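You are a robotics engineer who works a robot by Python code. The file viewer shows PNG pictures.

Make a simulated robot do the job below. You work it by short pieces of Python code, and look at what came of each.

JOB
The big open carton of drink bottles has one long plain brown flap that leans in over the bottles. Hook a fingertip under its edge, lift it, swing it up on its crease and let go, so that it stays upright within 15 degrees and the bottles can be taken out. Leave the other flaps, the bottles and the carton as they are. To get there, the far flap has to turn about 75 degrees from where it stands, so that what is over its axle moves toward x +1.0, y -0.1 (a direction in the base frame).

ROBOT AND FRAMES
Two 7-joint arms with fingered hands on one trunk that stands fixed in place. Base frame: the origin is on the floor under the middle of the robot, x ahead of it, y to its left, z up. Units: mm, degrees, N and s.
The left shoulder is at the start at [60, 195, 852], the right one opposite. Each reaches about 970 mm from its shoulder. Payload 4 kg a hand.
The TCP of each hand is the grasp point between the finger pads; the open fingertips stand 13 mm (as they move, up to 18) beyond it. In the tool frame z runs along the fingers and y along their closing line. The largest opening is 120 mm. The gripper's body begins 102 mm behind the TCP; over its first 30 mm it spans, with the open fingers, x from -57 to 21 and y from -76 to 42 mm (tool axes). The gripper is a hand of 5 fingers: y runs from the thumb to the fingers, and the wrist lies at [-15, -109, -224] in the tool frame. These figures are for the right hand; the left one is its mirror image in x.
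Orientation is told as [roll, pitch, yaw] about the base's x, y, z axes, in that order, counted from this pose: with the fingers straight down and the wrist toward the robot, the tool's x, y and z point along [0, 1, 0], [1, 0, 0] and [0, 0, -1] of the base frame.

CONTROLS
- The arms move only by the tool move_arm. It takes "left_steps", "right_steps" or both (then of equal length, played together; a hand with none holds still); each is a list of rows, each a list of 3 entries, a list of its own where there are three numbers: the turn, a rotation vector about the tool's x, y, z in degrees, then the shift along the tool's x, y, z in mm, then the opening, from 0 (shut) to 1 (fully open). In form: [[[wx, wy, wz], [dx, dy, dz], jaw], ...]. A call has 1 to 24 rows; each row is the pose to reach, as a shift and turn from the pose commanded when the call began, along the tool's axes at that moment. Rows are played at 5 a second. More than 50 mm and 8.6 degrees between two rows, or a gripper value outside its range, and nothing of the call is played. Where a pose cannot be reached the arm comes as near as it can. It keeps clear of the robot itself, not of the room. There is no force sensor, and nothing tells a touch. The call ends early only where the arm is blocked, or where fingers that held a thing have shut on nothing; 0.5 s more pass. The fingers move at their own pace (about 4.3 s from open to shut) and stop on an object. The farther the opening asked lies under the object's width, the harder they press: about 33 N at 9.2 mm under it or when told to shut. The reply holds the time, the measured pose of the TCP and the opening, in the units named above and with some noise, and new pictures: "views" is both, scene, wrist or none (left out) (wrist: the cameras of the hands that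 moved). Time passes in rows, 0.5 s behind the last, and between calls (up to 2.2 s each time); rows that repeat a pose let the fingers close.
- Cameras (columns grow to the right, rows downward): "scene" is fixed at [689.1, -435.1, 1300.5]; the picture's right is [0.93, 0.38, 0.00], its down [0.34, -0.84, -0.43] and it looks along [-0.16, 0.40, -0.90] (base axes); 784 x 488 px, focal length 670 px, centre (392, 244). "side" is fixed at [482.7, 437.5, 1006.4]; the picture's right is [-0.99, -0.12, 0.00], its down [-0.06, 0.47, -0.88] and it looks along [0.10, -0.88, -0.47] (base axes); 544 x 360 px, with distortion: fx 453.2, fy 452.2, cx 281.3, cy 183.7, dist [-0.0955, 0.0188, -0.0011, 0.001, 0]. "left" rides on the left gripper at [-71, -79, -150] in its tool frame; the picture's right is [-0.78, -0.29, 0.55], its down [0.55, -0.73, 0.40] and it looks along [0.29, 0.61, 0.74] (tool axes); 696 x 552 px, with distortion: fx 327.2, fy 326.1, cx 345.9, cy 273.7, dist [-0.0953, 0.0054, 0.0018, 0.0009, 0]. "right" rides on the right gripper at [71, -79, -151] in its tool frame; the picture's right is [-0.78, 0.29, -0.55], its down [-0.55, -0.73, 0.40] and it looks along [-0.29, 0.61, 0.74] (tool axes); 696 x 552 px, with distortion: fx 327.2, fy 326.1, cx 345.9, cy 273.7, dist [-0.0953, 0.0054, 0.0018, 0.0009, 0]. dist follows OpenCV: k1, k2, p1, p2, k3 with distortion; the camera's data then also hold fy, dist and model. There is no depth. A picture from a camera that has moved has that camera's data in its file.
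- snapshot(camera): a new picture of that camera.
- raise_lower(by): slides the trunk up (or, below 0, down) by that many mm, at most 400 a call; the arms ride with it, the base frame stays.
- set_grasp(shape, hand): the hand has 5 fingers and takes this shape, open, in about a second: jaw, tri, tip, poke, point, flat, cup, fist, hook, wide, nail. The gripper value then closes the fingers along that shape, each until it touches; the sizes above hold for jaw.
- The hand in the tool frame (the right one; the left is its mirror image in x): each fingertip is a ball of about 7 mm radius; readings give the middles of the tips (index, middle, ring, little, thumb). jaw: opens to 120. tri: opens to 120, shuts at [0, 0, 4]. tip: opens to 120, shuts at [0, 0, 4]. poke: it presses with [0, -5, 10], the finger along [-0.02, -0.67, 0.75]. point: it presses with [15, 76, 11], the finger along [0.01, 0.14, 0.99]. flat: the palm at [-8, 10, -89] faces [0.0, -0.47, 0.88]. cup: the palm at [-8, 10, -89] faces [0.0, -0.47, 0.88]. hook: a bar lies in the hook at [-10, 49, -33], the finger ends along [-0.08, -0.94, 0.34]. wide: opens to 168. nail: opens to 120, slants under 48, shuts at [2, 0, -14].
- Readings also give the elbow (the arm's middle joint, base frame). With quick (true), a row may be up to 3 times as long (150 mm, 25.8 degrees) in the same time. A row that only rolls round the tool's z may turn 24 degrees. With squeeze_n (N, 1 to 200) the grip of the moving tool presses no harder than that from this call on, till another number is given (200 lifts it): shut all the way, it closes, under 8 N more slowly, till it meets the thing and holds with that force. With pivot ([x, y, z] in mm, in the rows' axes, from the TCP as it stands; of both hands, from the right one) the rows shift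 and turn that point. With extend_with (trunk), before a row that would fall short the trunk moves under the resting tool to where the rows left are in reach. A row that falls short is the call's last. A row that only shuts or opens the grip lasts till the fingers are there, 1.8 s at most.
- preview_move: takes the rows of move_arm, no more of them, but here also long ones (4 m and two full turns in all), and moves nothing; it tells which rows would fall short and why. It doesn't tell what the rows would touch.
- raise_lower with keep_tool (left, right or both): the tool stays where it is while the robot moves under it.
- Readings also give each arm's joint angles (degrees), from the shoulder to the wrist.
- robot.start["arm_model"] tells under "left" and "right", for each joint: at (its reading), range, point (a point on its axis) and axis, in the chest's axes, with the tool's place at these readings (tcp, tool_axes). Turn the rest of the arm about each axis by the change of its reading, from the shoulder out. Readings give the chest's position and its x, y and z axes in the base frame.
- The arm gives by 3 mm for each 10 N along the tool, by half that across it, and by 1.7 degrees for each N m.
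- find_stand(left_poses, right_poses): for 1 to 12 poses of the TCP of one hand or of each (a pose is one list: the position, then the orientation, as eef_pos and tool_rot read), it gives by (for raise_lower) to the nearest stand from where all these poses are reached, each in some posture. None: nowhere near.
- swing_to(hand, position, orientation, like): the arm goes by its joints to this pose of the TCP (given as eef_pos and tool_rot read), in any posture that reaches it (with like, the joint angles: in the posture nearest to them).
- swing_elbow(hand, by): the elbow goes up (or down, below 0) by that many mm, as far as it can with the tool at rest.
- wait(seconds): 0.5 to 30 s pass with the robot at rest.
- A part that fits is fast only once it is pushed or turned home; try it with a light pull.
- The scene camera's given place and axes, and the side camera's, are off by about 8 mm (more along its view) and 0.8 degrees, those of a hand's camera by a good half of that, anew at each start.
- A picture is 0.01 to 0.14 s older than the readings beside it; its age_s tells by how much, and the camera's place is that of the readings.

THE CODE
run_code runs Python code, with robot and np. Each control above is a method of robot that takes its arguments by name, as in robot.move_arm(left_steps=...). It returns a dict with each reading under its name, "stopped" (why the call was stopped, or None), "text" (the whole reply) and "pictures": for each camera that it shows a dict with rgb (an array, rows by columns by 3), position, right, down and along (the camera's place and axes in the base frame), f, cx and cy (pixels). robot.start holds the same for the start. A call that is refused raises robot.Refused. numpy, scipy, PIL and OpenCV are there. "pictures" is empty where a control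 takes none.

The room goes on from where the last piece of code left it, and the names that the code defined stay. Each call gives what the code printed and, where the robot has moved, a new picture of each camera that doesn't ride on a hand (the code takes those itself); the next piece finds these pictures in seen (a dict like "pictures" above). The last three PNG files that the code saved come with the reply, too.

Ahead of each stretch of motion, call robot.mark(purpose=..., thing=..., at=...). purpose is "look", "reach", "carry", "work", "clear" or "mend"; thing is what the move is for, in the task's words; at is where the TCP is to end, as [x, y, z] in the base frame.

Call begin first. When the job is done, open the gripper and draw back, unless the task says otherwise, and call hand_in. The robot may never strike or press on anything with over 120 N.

Request:
begin()

```text
The code runs in /workdir/runs/start0.
time_s: 0.0
left_eef_pos: [676.3, 30.8, 738.1]
left_tool_rot: [0.1, 0.1, 0.0]
left_finger_gap: 119.4
left_shape: jaw
left_fingertips: [[-5.3, 66.7, 5.7], [10.8, 66.6, 5.1], [28.3, 68.5, -0.4], [42.8, 69.2, -18.2], [-0.1, -67.0, 2.0]]
left_joint angles: [-39.4, 38.5, -22.0, 104.0, -57.8, 20.0, 70.4]
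left_elbow: [257.5, 146.7, 1140.9]
right_eef_pos: [504.8, -395.4, 736.1]
right_tool_rot: [0.1, 0.1, 0.0]
right_finger_gap: 119.6
right_shape: jaw
right_fingertips: [[6.0, 67.6, 5.3], [-11.3, 67.6, 4.4], [-28.0, 67.7, -0.4], [-43.0, 68.8, -18.0], [-0.1, -66.9, 2.6]]
right_joint angles: [11.5, 2.8, -5.9, 126.9, -26.4, 10.1, 0.4]
right_elbow: [112.9, -329.1, 1172.4]
trunk travel left (down, up): [-274.0, 316.0]
chest position: [2.1, -0.9, 850.9]
chest axes: [[1.0, 0.0, -0.0018], [0.0, 1.0, 0.0009], [0.0018, -0.0009, 1.0]]
at 0 s; pictures: scene, side
```

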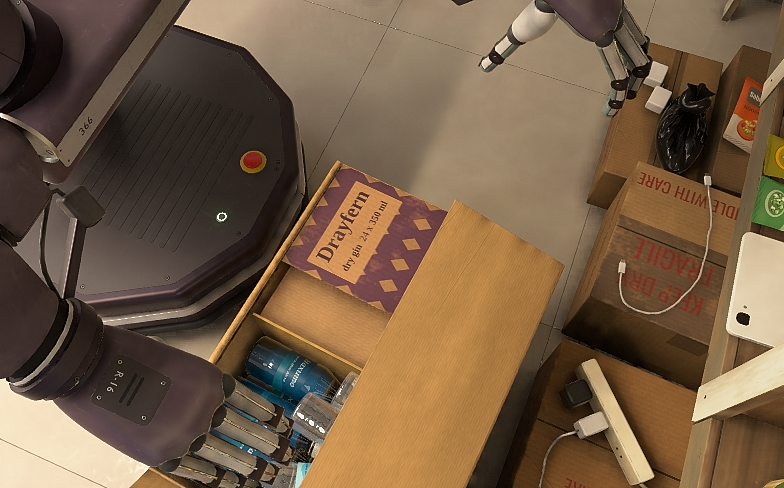

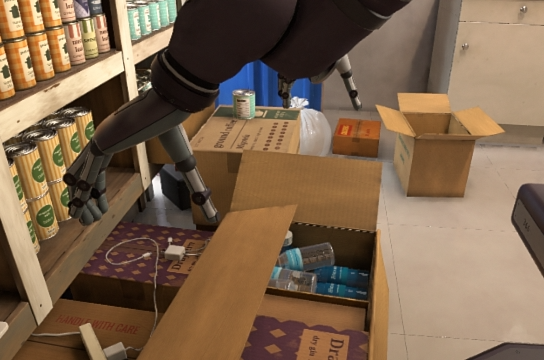

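```python
from PIL import Image
import cv2, os
print(os.getcwd())
print(robot.start.keys())
P={}
for c in ['scene','side','left','right']:
    r=robot.snapshot(camera=c)
    P[c]=r['pictures'][c]
    print(c,{k:v for k,v in P[c].items() if k!='rgb'})
    Image.fromarray(P[c]['rgb']).save(f'{c}0_raw.png')
for c,s in [('left',1.5),('right',1.5),('side',2.5)]:
    im=Image.fromarray(P[c]['rgb']); im.resize((int(im.width*s),int(im.height*s)),Image.LANCZOS).save(f'{c}0.png')
print(robot.start['arm_model'])
```

```text
/workdir/runs/start0
dict_keys(['stopped', 'text', 'time_s', 'left_eef_pos', 'left_tool_rot', 'left_finger_gap', 'left_shape', 'left_fingertips', 'left_joint angles', 'left_elbow', 'right_eef_pos', 'right_tool_rot', 'right_finger_gap', 'right_shape', 'right_fingertips', 'right_joint angles', 'right_elbow', 'trunk travel left (down, up)', 'chest position', 'chest axes', 'pictures', 'arm_model'])
scene {'position': array([ 689.1, -435.1, 1300.5]), 'right': array([0.9262, 0.3771, 0.    ]), 'down': array([ 0.341 , -0.8375, -0.427 ]), 'along': array([-0.161 ,  0.3954, -0.9043]), 'f': 670.4, 'cx': 392.0, 'cy': 244.0, 'age_s': 0.097}
side {'position': array([ 482.7,  437.5, 1006.4]), 'right': array([-0.9931, -0.1174,  0.    ]), 'down': array([-0.0554,  0.4686, -0.8817]), 'along': array([ 0.1035, -0.8756, -0.4718]), 'f': 453.2, 'cx': 281.3, 'cy': 183.7, 'fy': 452.2, 'dist': array([-0.0955,  0.0188, -0.0011,  0.001 ,  0.    ]), 'model': 'radial', 'age_s': 0.113}
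left {'position': array([599.6, -41.9, 889.1]), 'right': array([-0.2929, -0.7839, -0.5476]), 'down': array([-0.7359,  0.5504, -0.3943]), 'along': array([ 0.6104,  0.2874, -0.7381]), 'f': 327.2, 'cx': 345.9, 'cy': 273.7, 'fy': 326.1, 'dist': array([-0.0953,  0.0054,  0.0018,  0.0009,  0.    ]), 'model': 'radial', 'age_s': 0.103}
right {'position': array([ 427.8, -324.8,  885.1]), 'right': array([ 0.2905, -0.7856,  0.5463]), 'down': array([-0.7348, -0.5487, -0.3986]), 'along': array([ 0.6129, -0.2856, -0.7367]), 'f': 327.2, 'cx': 345.9, 'cy': 273.7, 'fy': 326.1, 'dist': array([-0.0953,  0.0054,  0.0018,  0.0009,  0.    ]), 'model': 'radial', 'age_s': 0.106}
{'left': {'at': [-39.39, 38.54, -22.04, 104.03, -57.82, 19.99, 70.35], 'range': [[-129.0, 129.0], [-84.0, 118.0], [-147.0, 147.0], [2.0, 147.0], [-164.0, 164.0], [-115.0, 115.0], [-172.0, 172.0]], 'point': [[58.8, 138.3, -155.9], [58.5, 195.4, 0.2], [109.2, 184.6, 92.3], [257.7, 145.9, 289.0], [357.2, 102.4, 239.5], [564.4, 46.6, 113.0], [606.7, 46.6, 57.2]], 'axis': [[-0.0017, 0.3438, 0.9391], [0.635, 0.7258, -0.2646], [-0.48, 0.1023, -0.8713], [0.3614, 0.9281, -0.0901], [-0.6591, 0.3226, 0.6793], [0.7507, 0.3368, 0.5684], [-0.6039, 0.0008, 0.7971]], 'slides': [False, False, False, False, False, False, False], 'tcp': [673.6, 31.4, -110.4], 'tool_axes': [[0.0, 1.0, -0.001], [1.0, 0.0, 0.0026], [0.0026, -0.001, -1.0]]}, 'right': {'at': [11.47, 2.85, -5.85, 126.91, -26.43, 10.11, 0.4], 'range': [[-129.0, 129.0], [-84.0, 118.0], [-147.0, 147.0], [2.0, 147.0], [-164.0, 164.0], [-115.0, 115.0], [-172.0, 172.0]], 'point': [[58.8, -137.0, -155.6], [58.5, -193.8, 0.6], [63.5, -230.9, 99.4], [111.0, -327.4, 324.5], [217.1, -343.8, 272.6], [394.1, -408.5, 109.6], [436.4, -408.6, 53.8]], 'axis': [[0.0017, 0.342, -0.9397], [0.1983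, 0.9209, 0.3355], [0.047, -0.3509, 0.9353], [0.2971, 0.8988, 0.3223], [0.7343, 0.0007, -0.6788], [-0.0056, 1.0, -0.0051], [0.6039, -0.0007, -0.7971]], 'slides': [False, False, False, False, False, False, False], 'tcp': [503.3, -393.7, -113.8], 'tool_axes': [[0.0, 1.0, -0.0008], [1.0, 0.0, 0.0025], [0.0025, -0.0008, -1.0]]}}
at 0 s; pictures: left0.png, right0.png, side0.png
```

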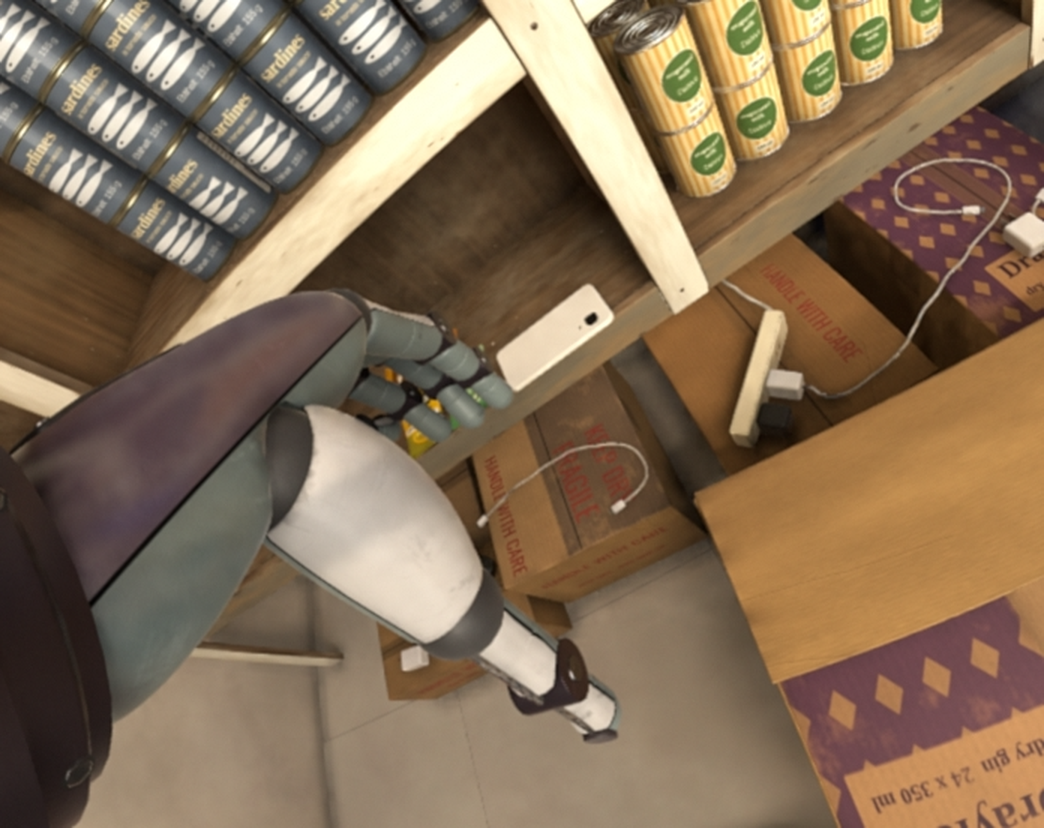

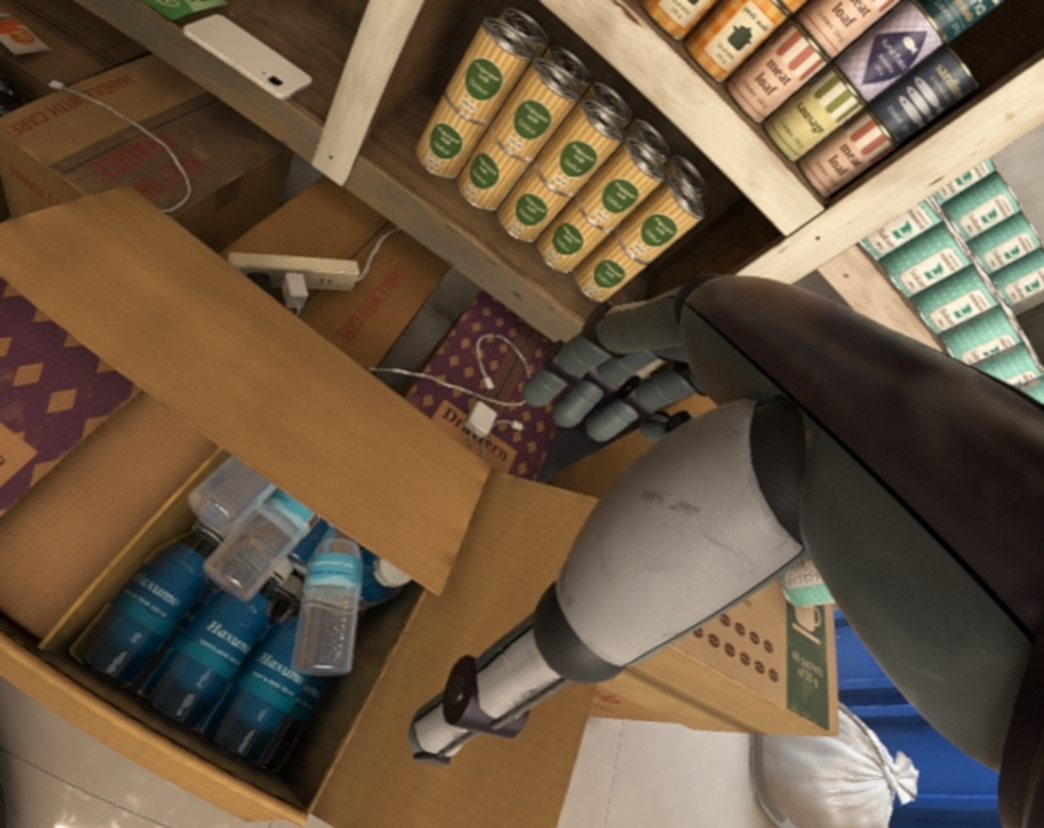

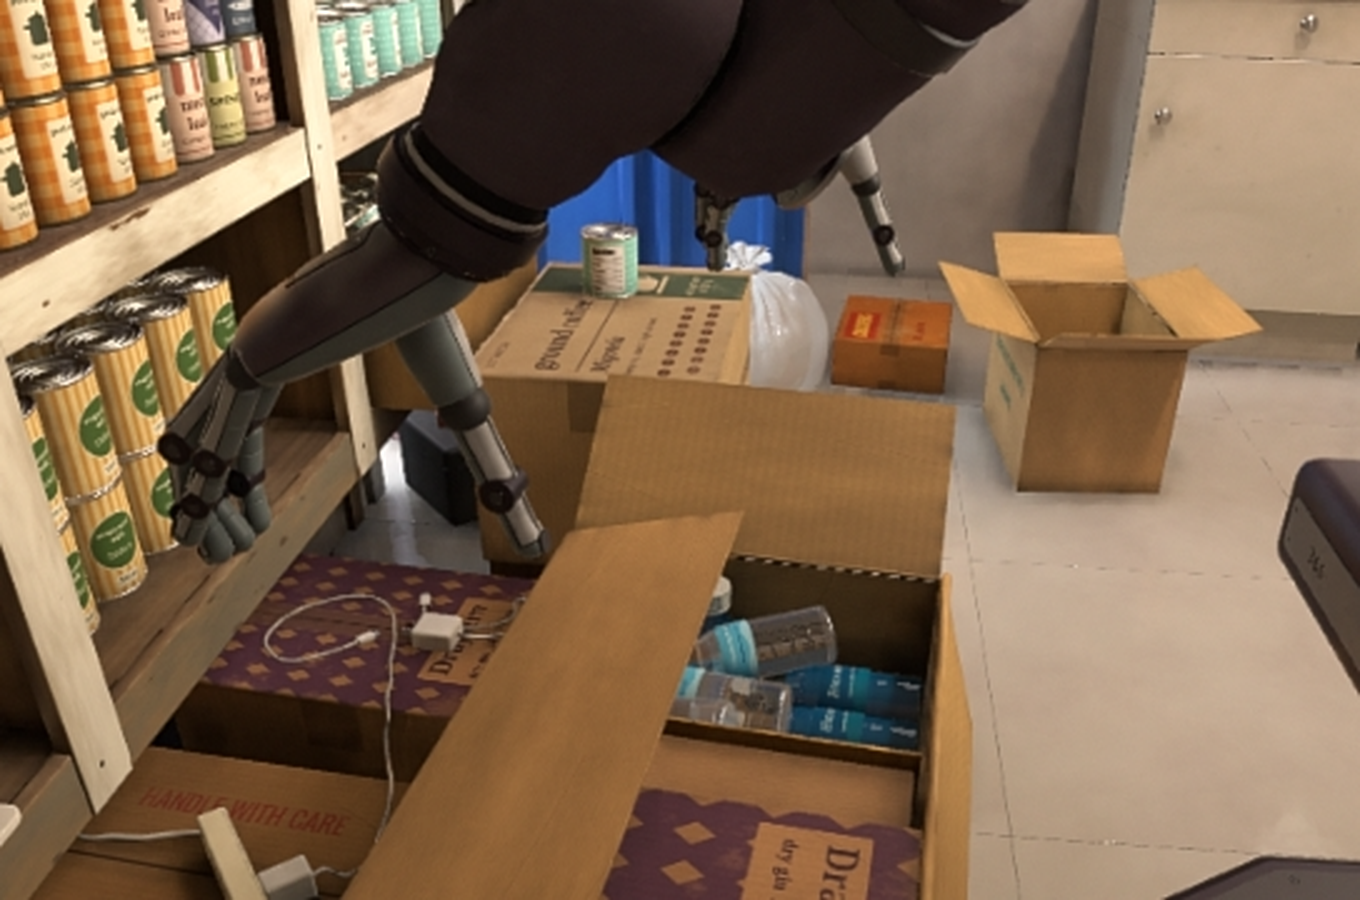

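```python
def ray(p,u,v):
    K=np.array([[p['f'],0,p['cx']],[0,p.get('fy',p['f']),p['cy']],[0,0,1]])
    d=np.array(p.get('dist',np.zeros(5)),float)
    x,y=cv2.undistortPointsIter(np.array([[[u,v]]],float),K,d,None,None,(3,100,1e-9))[0,0]
    r=np.array(p['along'])+x*np.array(p['right'])+y*np.array(p['down'])
    return np.array(p['position'],float),r/np.linalg.norm(r)
def proj(p,X):
    X=np.atleast_2d(np.array(X,float))-np.array(p['position'])
    R=np.array([p['right'],p['down'],p['along']])
    K=np.array([[p['f'],0,p['cx']],[0,p.get('fy',p['f']),p['cy']],[0,0,1]])
    d=np.array(p.get('dist',np.zeros(5)),float)
    return cv2.projectPoints(X@R.T,np.zeros(3),np.zeros(3),K,d)[0][:,0]
def tri(obs):
    A=np.zeros((3,3));b=np.zeros(3);rs=[]
    for p,u,v in obs:
        o,d=ray(p,u,v);M=np.eye(3)-np.outer(d,d);A+=M;b+=M@o;rs.append((o,M))
    X=np.linalg.solve(A,b)
    return X.round(1),[round(float(np.linalg.norm(M@(X-o))),1) for o,M in rs]
def atz(p,u,v,z):
    o,d=ray(p,u,v);return o+d*(z-o[2])/d[2]
S,Sd,L,Rr=P['scene'],P['side'],P['left'],P['right']
print('A',tri([(S,456,200),(L,779/1.5,681/1.5)]))
print('B',tri([(S,564,266),(L,695/1.5,494/1.5),(Rr,130/1.5,188/1.5)]))
print('C',tri([(Rr,440/1.5,595/1.5),(Sd,742/2.5,512/2.5)]))
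print('D',tri([(Rr,491/1.5,468/1.5),(Sd,567/2.5,531/2.5)]))
print('near right box corner',tri([(Rr,308/1.5,815/1.5),(Sd,942/2.5,581/2.5)]))
print('right flap far top',tri([(Rr,598/1.5,497/1.5),(Sd,610/2.5,376/2.5)]))
def crop(p,box,s,name):
    im=Image.fromarray(p['rgb']).crop(box); im=im.resize((int(im.width*s),int(im.height*s)),Image.BICUBIC); im.save(name)
crop(S,(180,140,600,488),3,'a.png')
crop(Rr,(0,100,420,552),2.6,'b.png')
crop(Sd,(120,130,420,360),4.5,'c.png')
```

```text
A (array([603.3,   9.4, 500.2]), [1.0, 1.0])
B (array([776.7,   6.5, 406.4]), [9.9, 4.0, 8.7])
C (array([ 554.1, -487.1,  453.1]), [0.8, 0.8])
D (array([ 729.9, -505. ,  406.7]), [2.2, 2.2])
near right box corner (array([ 360.5, -472.1,  399.2]), [1.4, 1.4])
right flap far top (array([ 688.9, -571.4,  544.7]), [8.4, 8.4])
at 0 s; pictures: a.png, b.png, c.png
```

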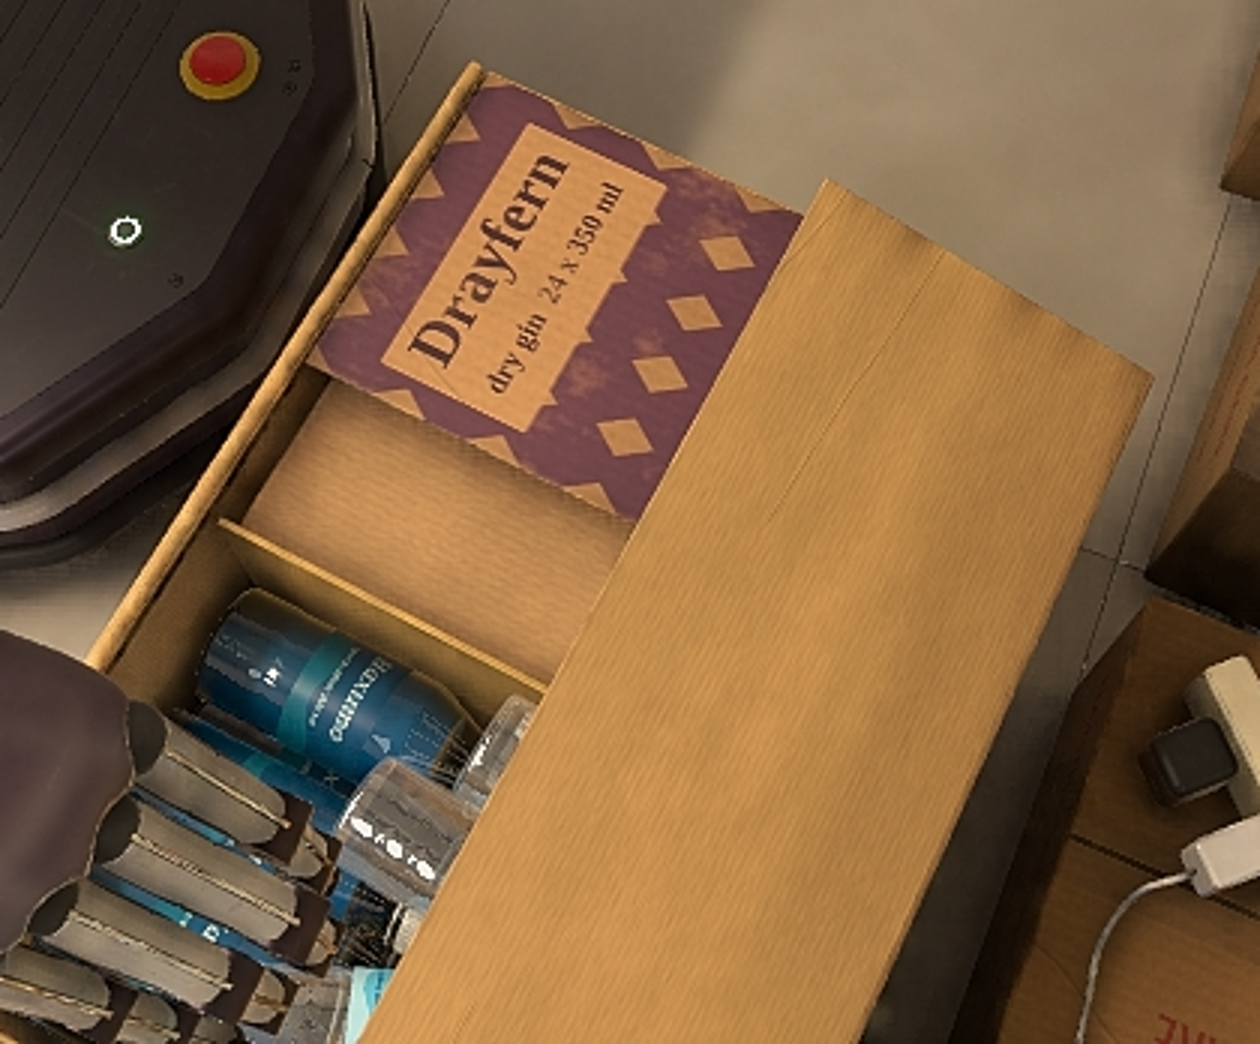

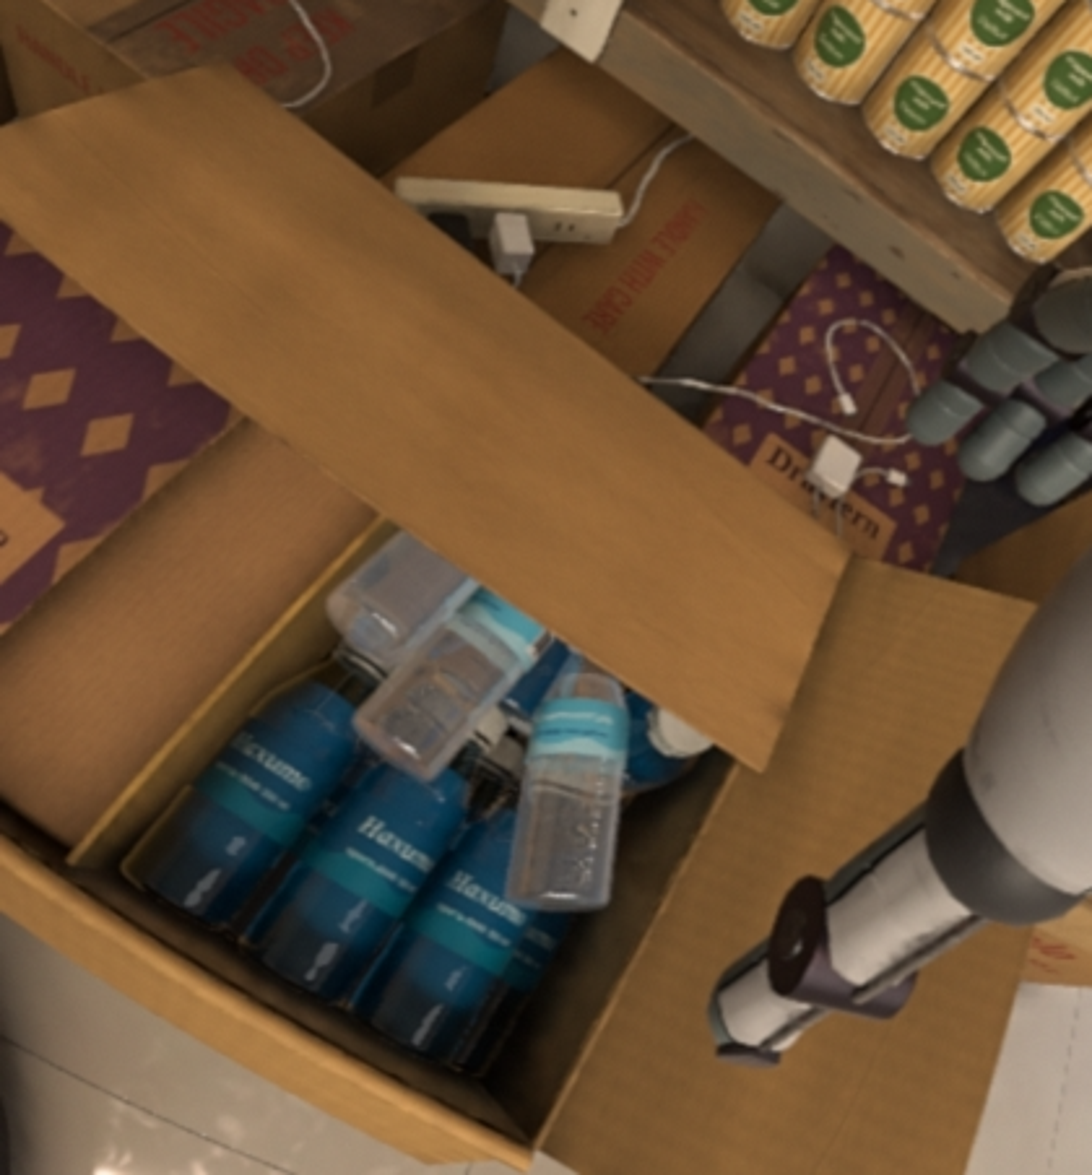

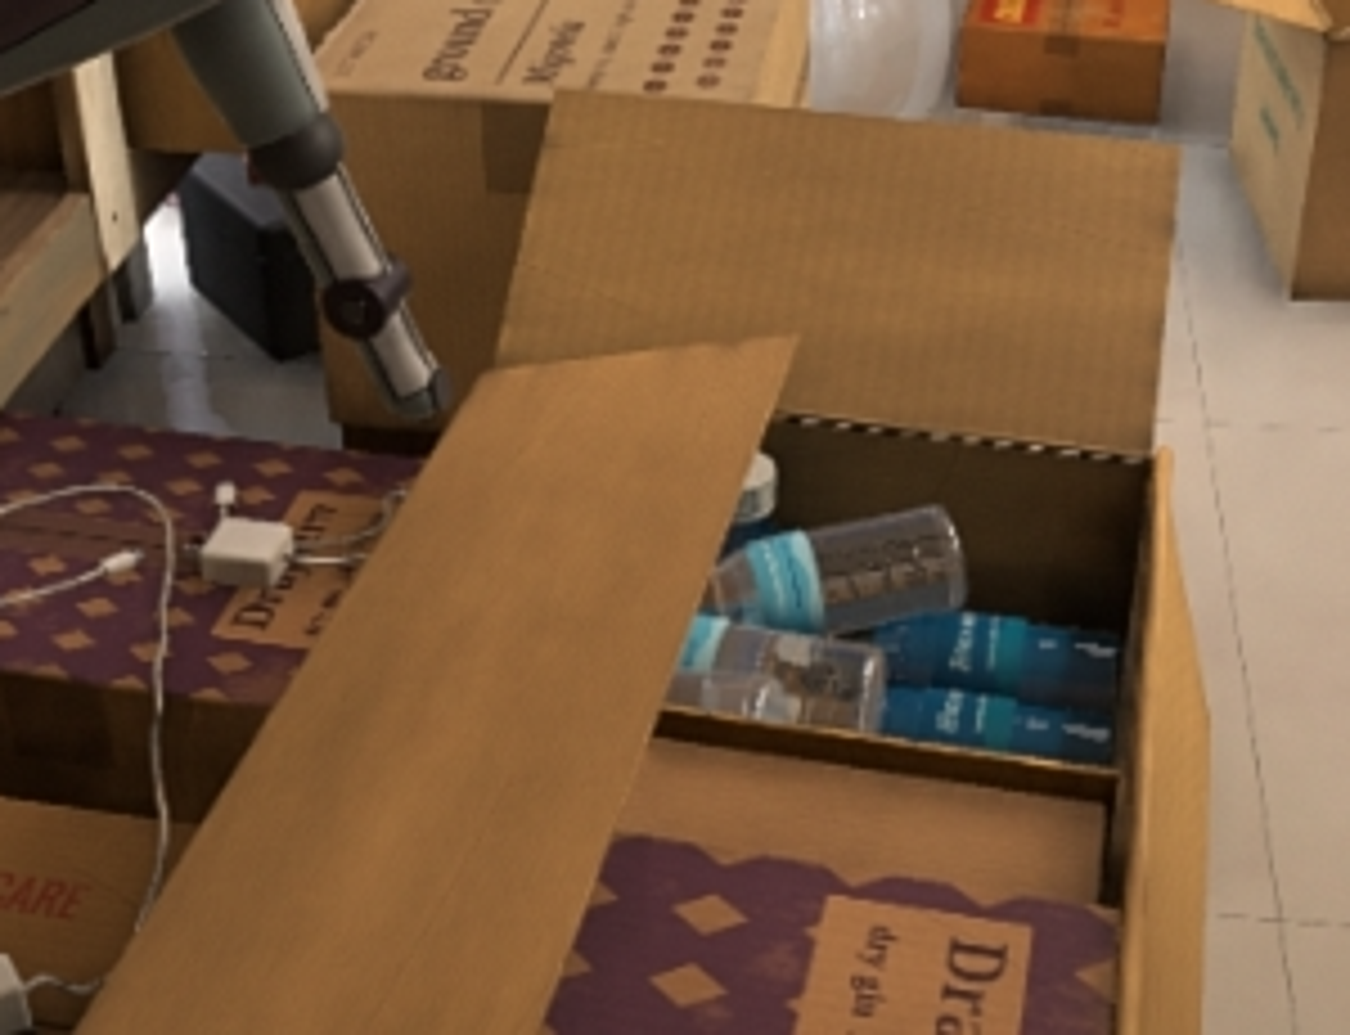

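```python
from PIL import ImageDraw
def cropg(p,box,s,name,pts=None,step=20,gain=1.0):
    a=np.clip(255*(p['rgb']/255.)**(1/gain),0,255).astype(np.uint8)
    im=Image.fromarray(a).crop(box); im=im.resize((int(im.width*s),int(im.height*s)),Image.BICUBIC)
    d=ImageDraw.Draw(im)
    for u in range((box[0]//step+1)*step,box[2],step):
        x=(u-box[0])*s; d.line([(x,0),(x,8)],fill='yellow'); d.text((x+2,8),str(u),fill='yellow')
    for v in range((box[1]//step+1)*step,box[3],step):
        y=(v-box[1])*s; d.line([(0,y),(8,y)],fill='yellow'); d.text((10,y-5),str(v),fill='yellow')
    if pts is not None:
        for u,v in proj(p,pts):
            x=(u-box[0])*s;y=(v-box[1])*s; d.ellipse([x-3,y-3,x+3,y+3],outline='red',width=2)
    im.save(name); return im
from scipy.spatial.transform import Rotation as Rot
R0=np.array([[0,1,0],[1,0,0],[0,0,-1]],float).T
def Rtool(rpy): return Rot.from_euler('xyz',rpy,degrees=True).as_matrix()@R0
def tips(r,h): return np.array(r[h+'_eef_pos'])+np.array(r[h+'_fingertips'])@Rtool(r[h+'_tool_rot']).T
st=robot.start
T=np.vstack([tips(st,'left'),tips(st,'right')]);print(T.round(0))
cropg(S,(440,0,784,488),3,'a.png',T,gain=1.3)
cropg(Sd,(0,60,420,360),3.5,'b.png',T,gain=1.3)
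cropg(L,(300,60,696,552),3,'c.png',T,gain=1.2)
```

```text
[[ 743.   26.  732.]
 [ 743.   42.  733.]
 [ 745.   59.  738.]
 [ 746.   74.  756.]
 [ 609.   31.  736.]
 [ 572. -389.  731.]
 [ 572. -407.  732.]
 [ 573. -423.  736.]
 [ 574. -438.  754.]
 [ 438. -395.  734.]]
at 0 s; pictures: a.png, b.png, c.png
```

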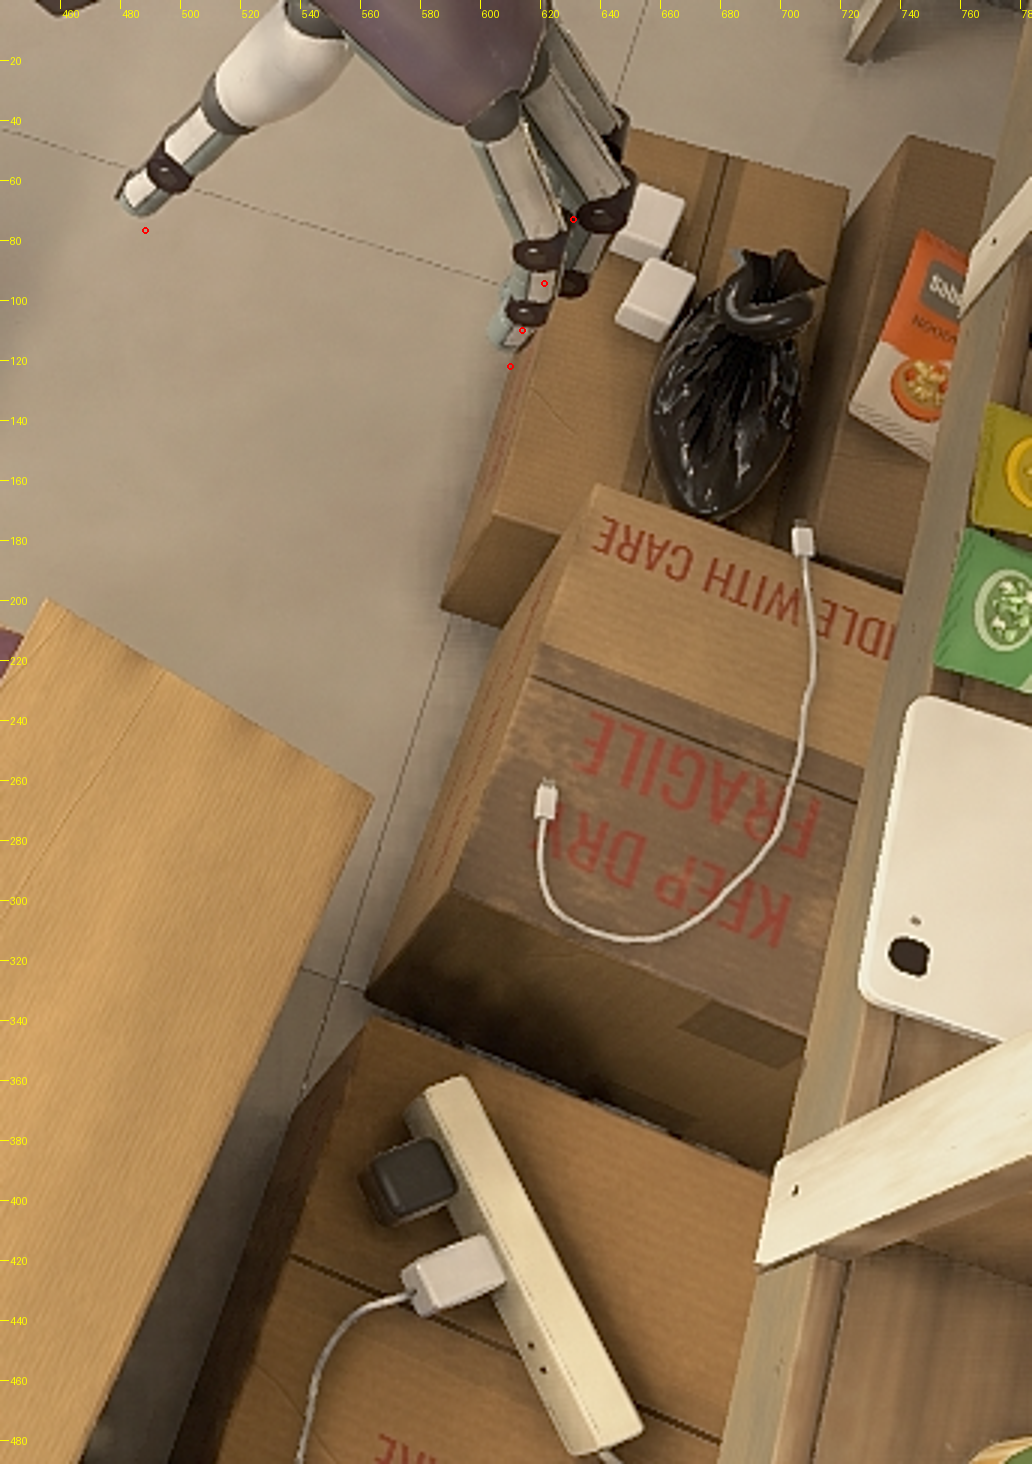

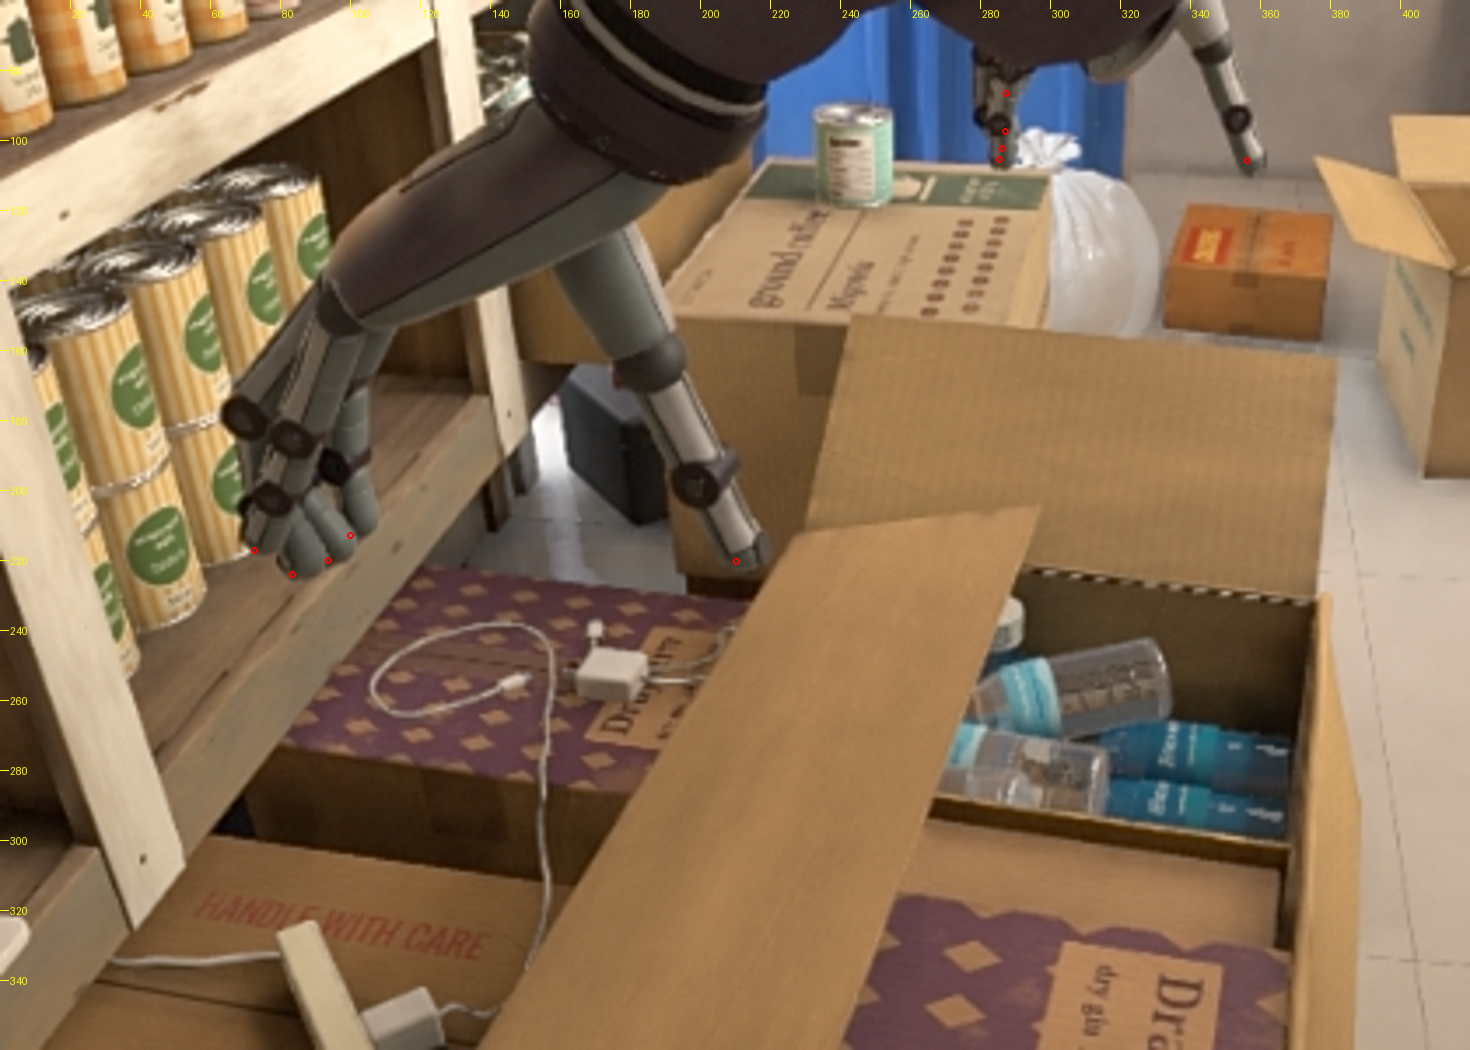

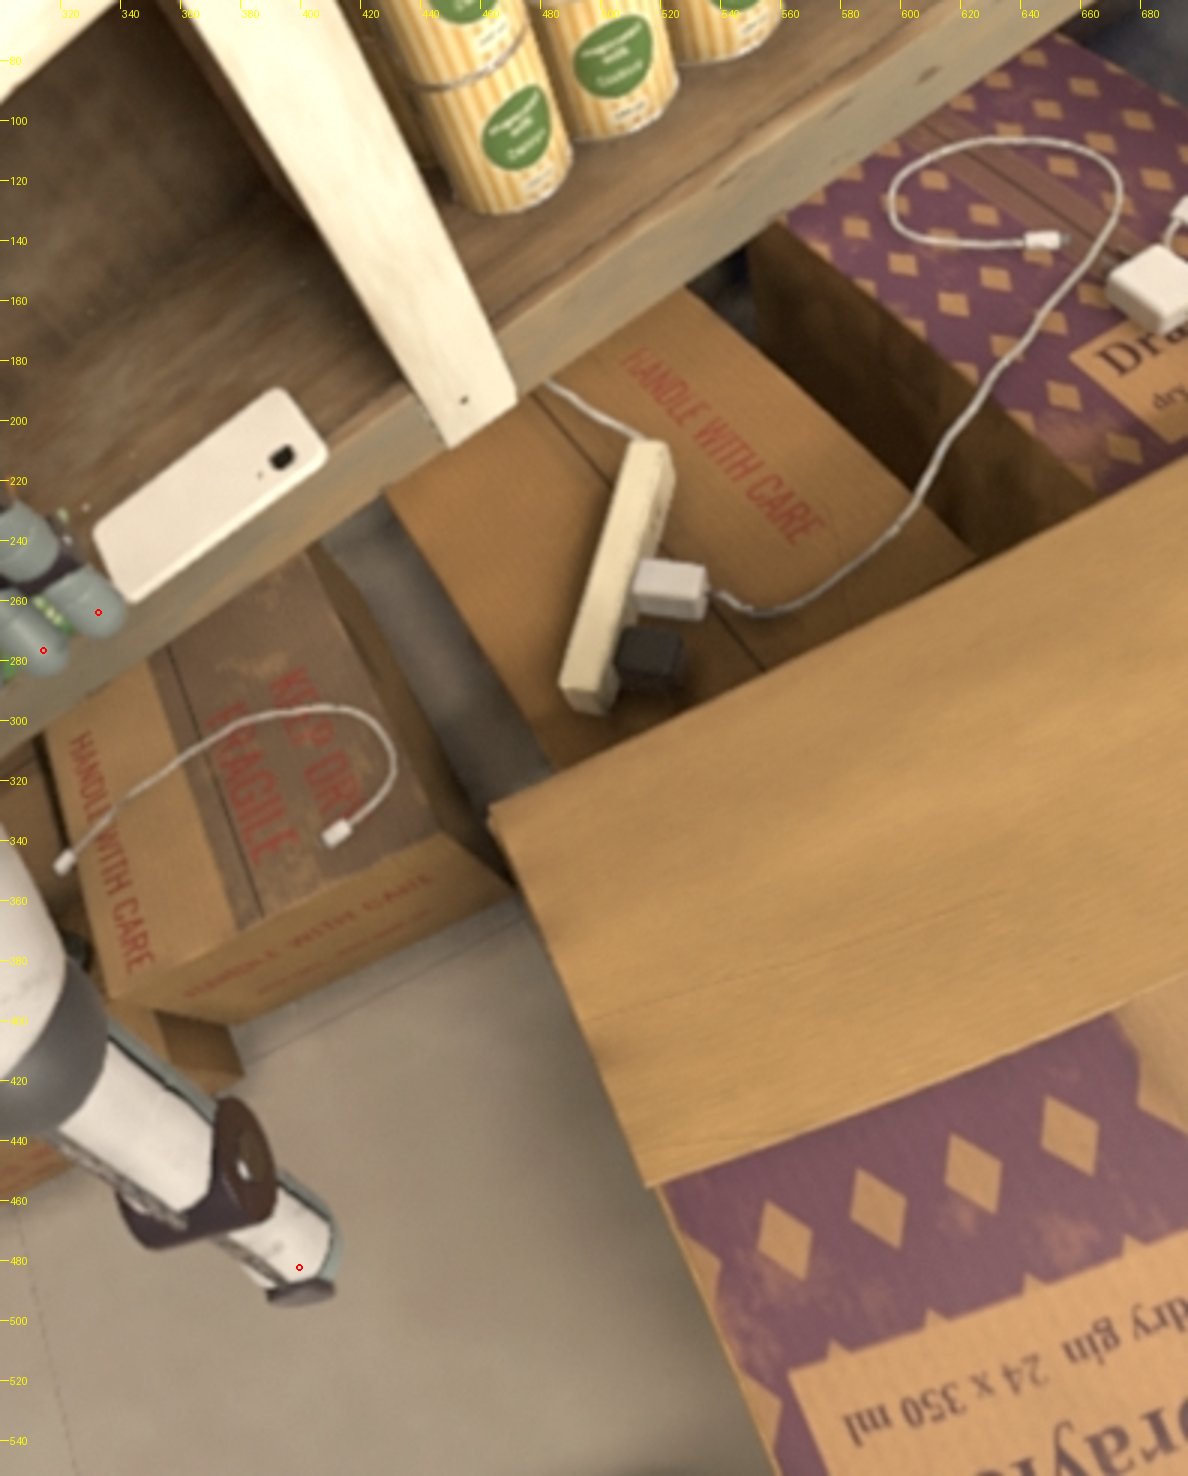

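```python
cropg(Rr,(0,0,400,330),3.5,'a.png',T,gain=1.4)
cropg(Rr,(0,220,400,552),3.5,'b.png',T,gain=1.4)
```

```text
at 0 s; pictures: a.png, b.png
```

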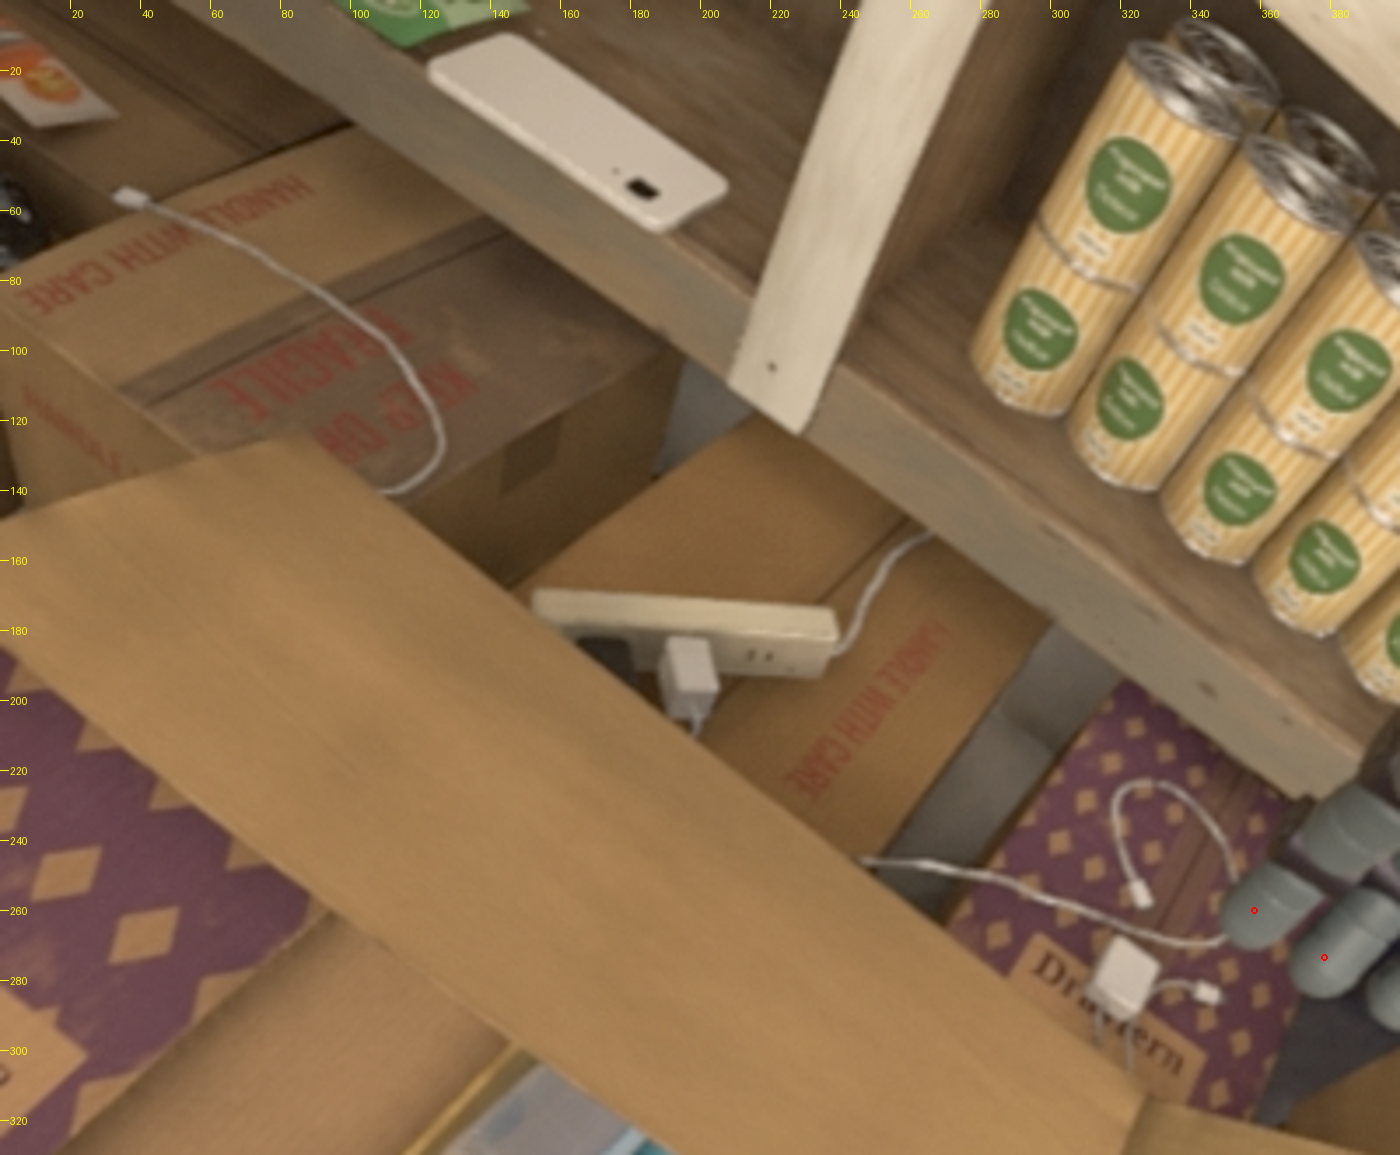

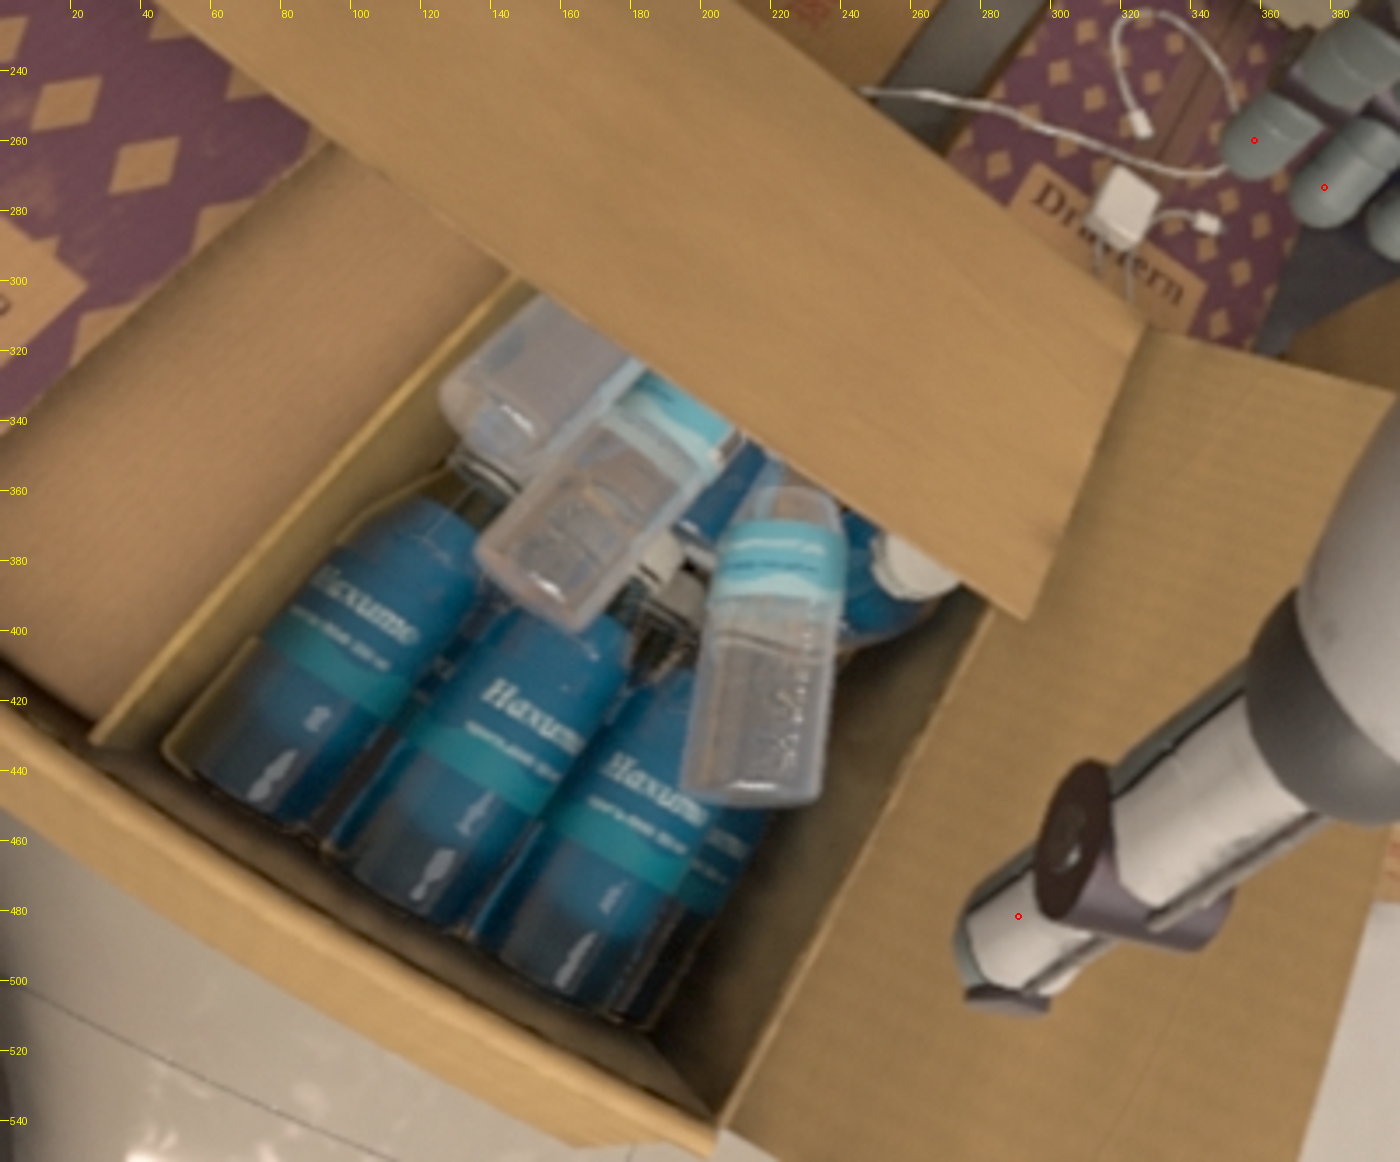

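```python
from scipy.optimize import least_squares
F={
'nail':{'scene':(705,396.7),'left':(454.7,193.3),'right':(220.6,104.9),'side':(40.9,305.4)},
'post':{'scene':(691.7,421.7),'left':(472.7,193.7),'right':(228.3,124),'side':(52.9,307.4)},
'phone':{'scene':(743,319),'left':(394,212.7),'right':(183.7,53.7)},
'p1':{'scene':(707.7,180.3),'left':(321.3,347.3),'right':(37.4,56.6)},
'p2':{'scene':(622,267.3),'left':(412,337.7)},
'p3':{'left':(647.7,140),'right':(326,255.1),'side':(146.9,255.1)},
'd1':{'scene':(180+727/3,140+253/3),'left':(300+784/3,60+1241/3)},
'd2':{'scene':(180+693/3,140+313/3),'left':(300+878/3,60+1207/3)},
'd3':{'scene':(180+660/3,140+374/3),'left':(300+973/3,60+1172/3),'right':(67/3.5,873/3.5),'side':(948/3.5,60+1014/3.5)},
'd4':{'scene':(180+624/3,140+437/3),'left':(300+1069/3,60+1136/3),'right':(144/3.5,935/3.5),'side':(965/3.5,60+956/3.5)},
'l1':{'scene':(180+525/3,140+432/3),'right':(87/3.5,1056/3.5),'side':(1064/3.5,60+941/3.5)},
'l2':{'scene':(180+667/3,140+186/3),'left':(300+788/3,60+1373/3)},
'div':{'scene':(180+220/3,140+521/3),'right':(93/3.5,220+741/3.5)},
'NR':{'right':(716/3.5,220+1132/3.5),'side':(1318/3.5,60+603/3.5)},
'A':{'scene':(455.7,199.7),'left':(515.7,455.7)},
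'B':{'scene':(564.7,265.7),'left':(463,329),'right':(87,124)},
'C':{'right':(1027/3.5,220+619/3.5),'side':(1041/3.5,60+506/3.5)},
'D':{'right':(1146/3.5,220+321/3.5),'side':(795/3.5,60+535/3.5)},
}
known=[('scene',T[4],(486,65)),('scene',T[0],(609,110)),('side',T[4],(742/3.5,60+552/3.5)),('side',T[9],(1251/3.5,60+161/3.5)),('side',T[5],(1002/3.5,60+156/3.5))]
cams=['scene','side','left','right']
def adj(p,d):
    q=dict(p);R=Rot.from_rotvec(np.radians(d[3:6])).as_matrix()
    q['position']=np.array(p['position'])+d[:3]
    for k in['right','down','along']:q[k]=R@np.array(p[k])
    return q
names=list(F)
X0=np.array([tri([(P[c],*uv) for c,uv in F[n].items()])[0] for n in names])
def res(x):
    Q={c:adj(P[c],x[6*i:6*i+6]) for i,c in enumerate(cams)}
    X=x[24:].reshape(-1,3);r=[]
    for n,Xn in zip(names,X):
        for c,uv in F[n].items(): r+=list((proj(Q[c],Xn)[0]-uv)/0.7)
    for c,Xk,uv in known: r+=list((proj(Q[c],Xk)[0]-uv)/2)
    for i,c in enumerate(cams):
        s=1 if i<2 else .55
        r+=list(x[6*i:6*i+3]/(6*s))+list(x[6*i+3:6*i+6]/(.55*s))
    return np.array(r)
sol=least_squares(res,np.r_[np.zeros(24),X0.ravel()],loss='soft_l1')
print(sol.cost,np.abs(sol.fun).max());print(sol.x[:24].reshape(4,6).round(2))
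Q={c:adj(P[c],sol.x[6*i:6*i+6]) for i,c in enumerate(cams)}
DC={c:sol.x[6*i:6*i+6] for i,c in enumerate(cams)}
W=dict(zip(names,sol.x[24:].reshape(-1,3)))
for n in names:print(n,W[n].round(1))
print(np.linalg.norm(W['A']-W['B']),np.linalg.norm(W['C']-W['D']))
print('bottle bottoms',tri([(Q['right'],752/3.5,220+790/3.5),(Q['side'],1155/3.5,60+645/3.5)]),tri([(Q['right'],520/3.5,220+590/3.5),(Q['side'],1100/3.5,60+760/3.5),(Q['scene'],180+360/3,140+800/3)]))
```

```text
8.860526153532813 1.6503967775308863
[[ 1.97 -0.02  0.06 -0.87 -0.21 -0.22]
 [-2.88  4.07  0.37  0.01  0.28  0.46]
 [-1.54 -0.6   3.28 -0.18 -0.04 -0.29]
 [ 5.45  0.48 -2.51  0.36  0.04 -0.13]]
nail [1003.6 -113.7  412.8]
post [1004.5 -142.4  381.5]
phone [1016.9   -6.2  451. ]
p1 [999.7 357.8 216.8]
p2 [893.6 125.8 220.6]
p3 [ 966.8 -494.6  252.2]
d1 [566.9 -11.4 402.5]
d2 [563.8 -48.6 403.7]
d3 [560.5 -84.7 403.1]
d4 [ 556.6 -121.1  404. ]
l1 [ 510.9 -137.   404.6]
l2 [525.7  11.7 404.2]
div [ 393.6 -228.6  394.3]
NR [ 364.4 -465.7  402.3]
A [604.   18.8 453.6]
B [782.2   2.5 403.4]
C [ 556.3 -482.5  454.3]
D [ 732.6 -501.2  403.7]
185.8742180525786 184.40807174861084
bottle bottoms (array([ 470.7, -430.2,  382.9]), [1.5, 1.5]) (array([ 501.9, -318.6,  371.4]), [4.2, 1.8, 4.2])
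at 0 s; pictures: none, as the robot has not moved
```

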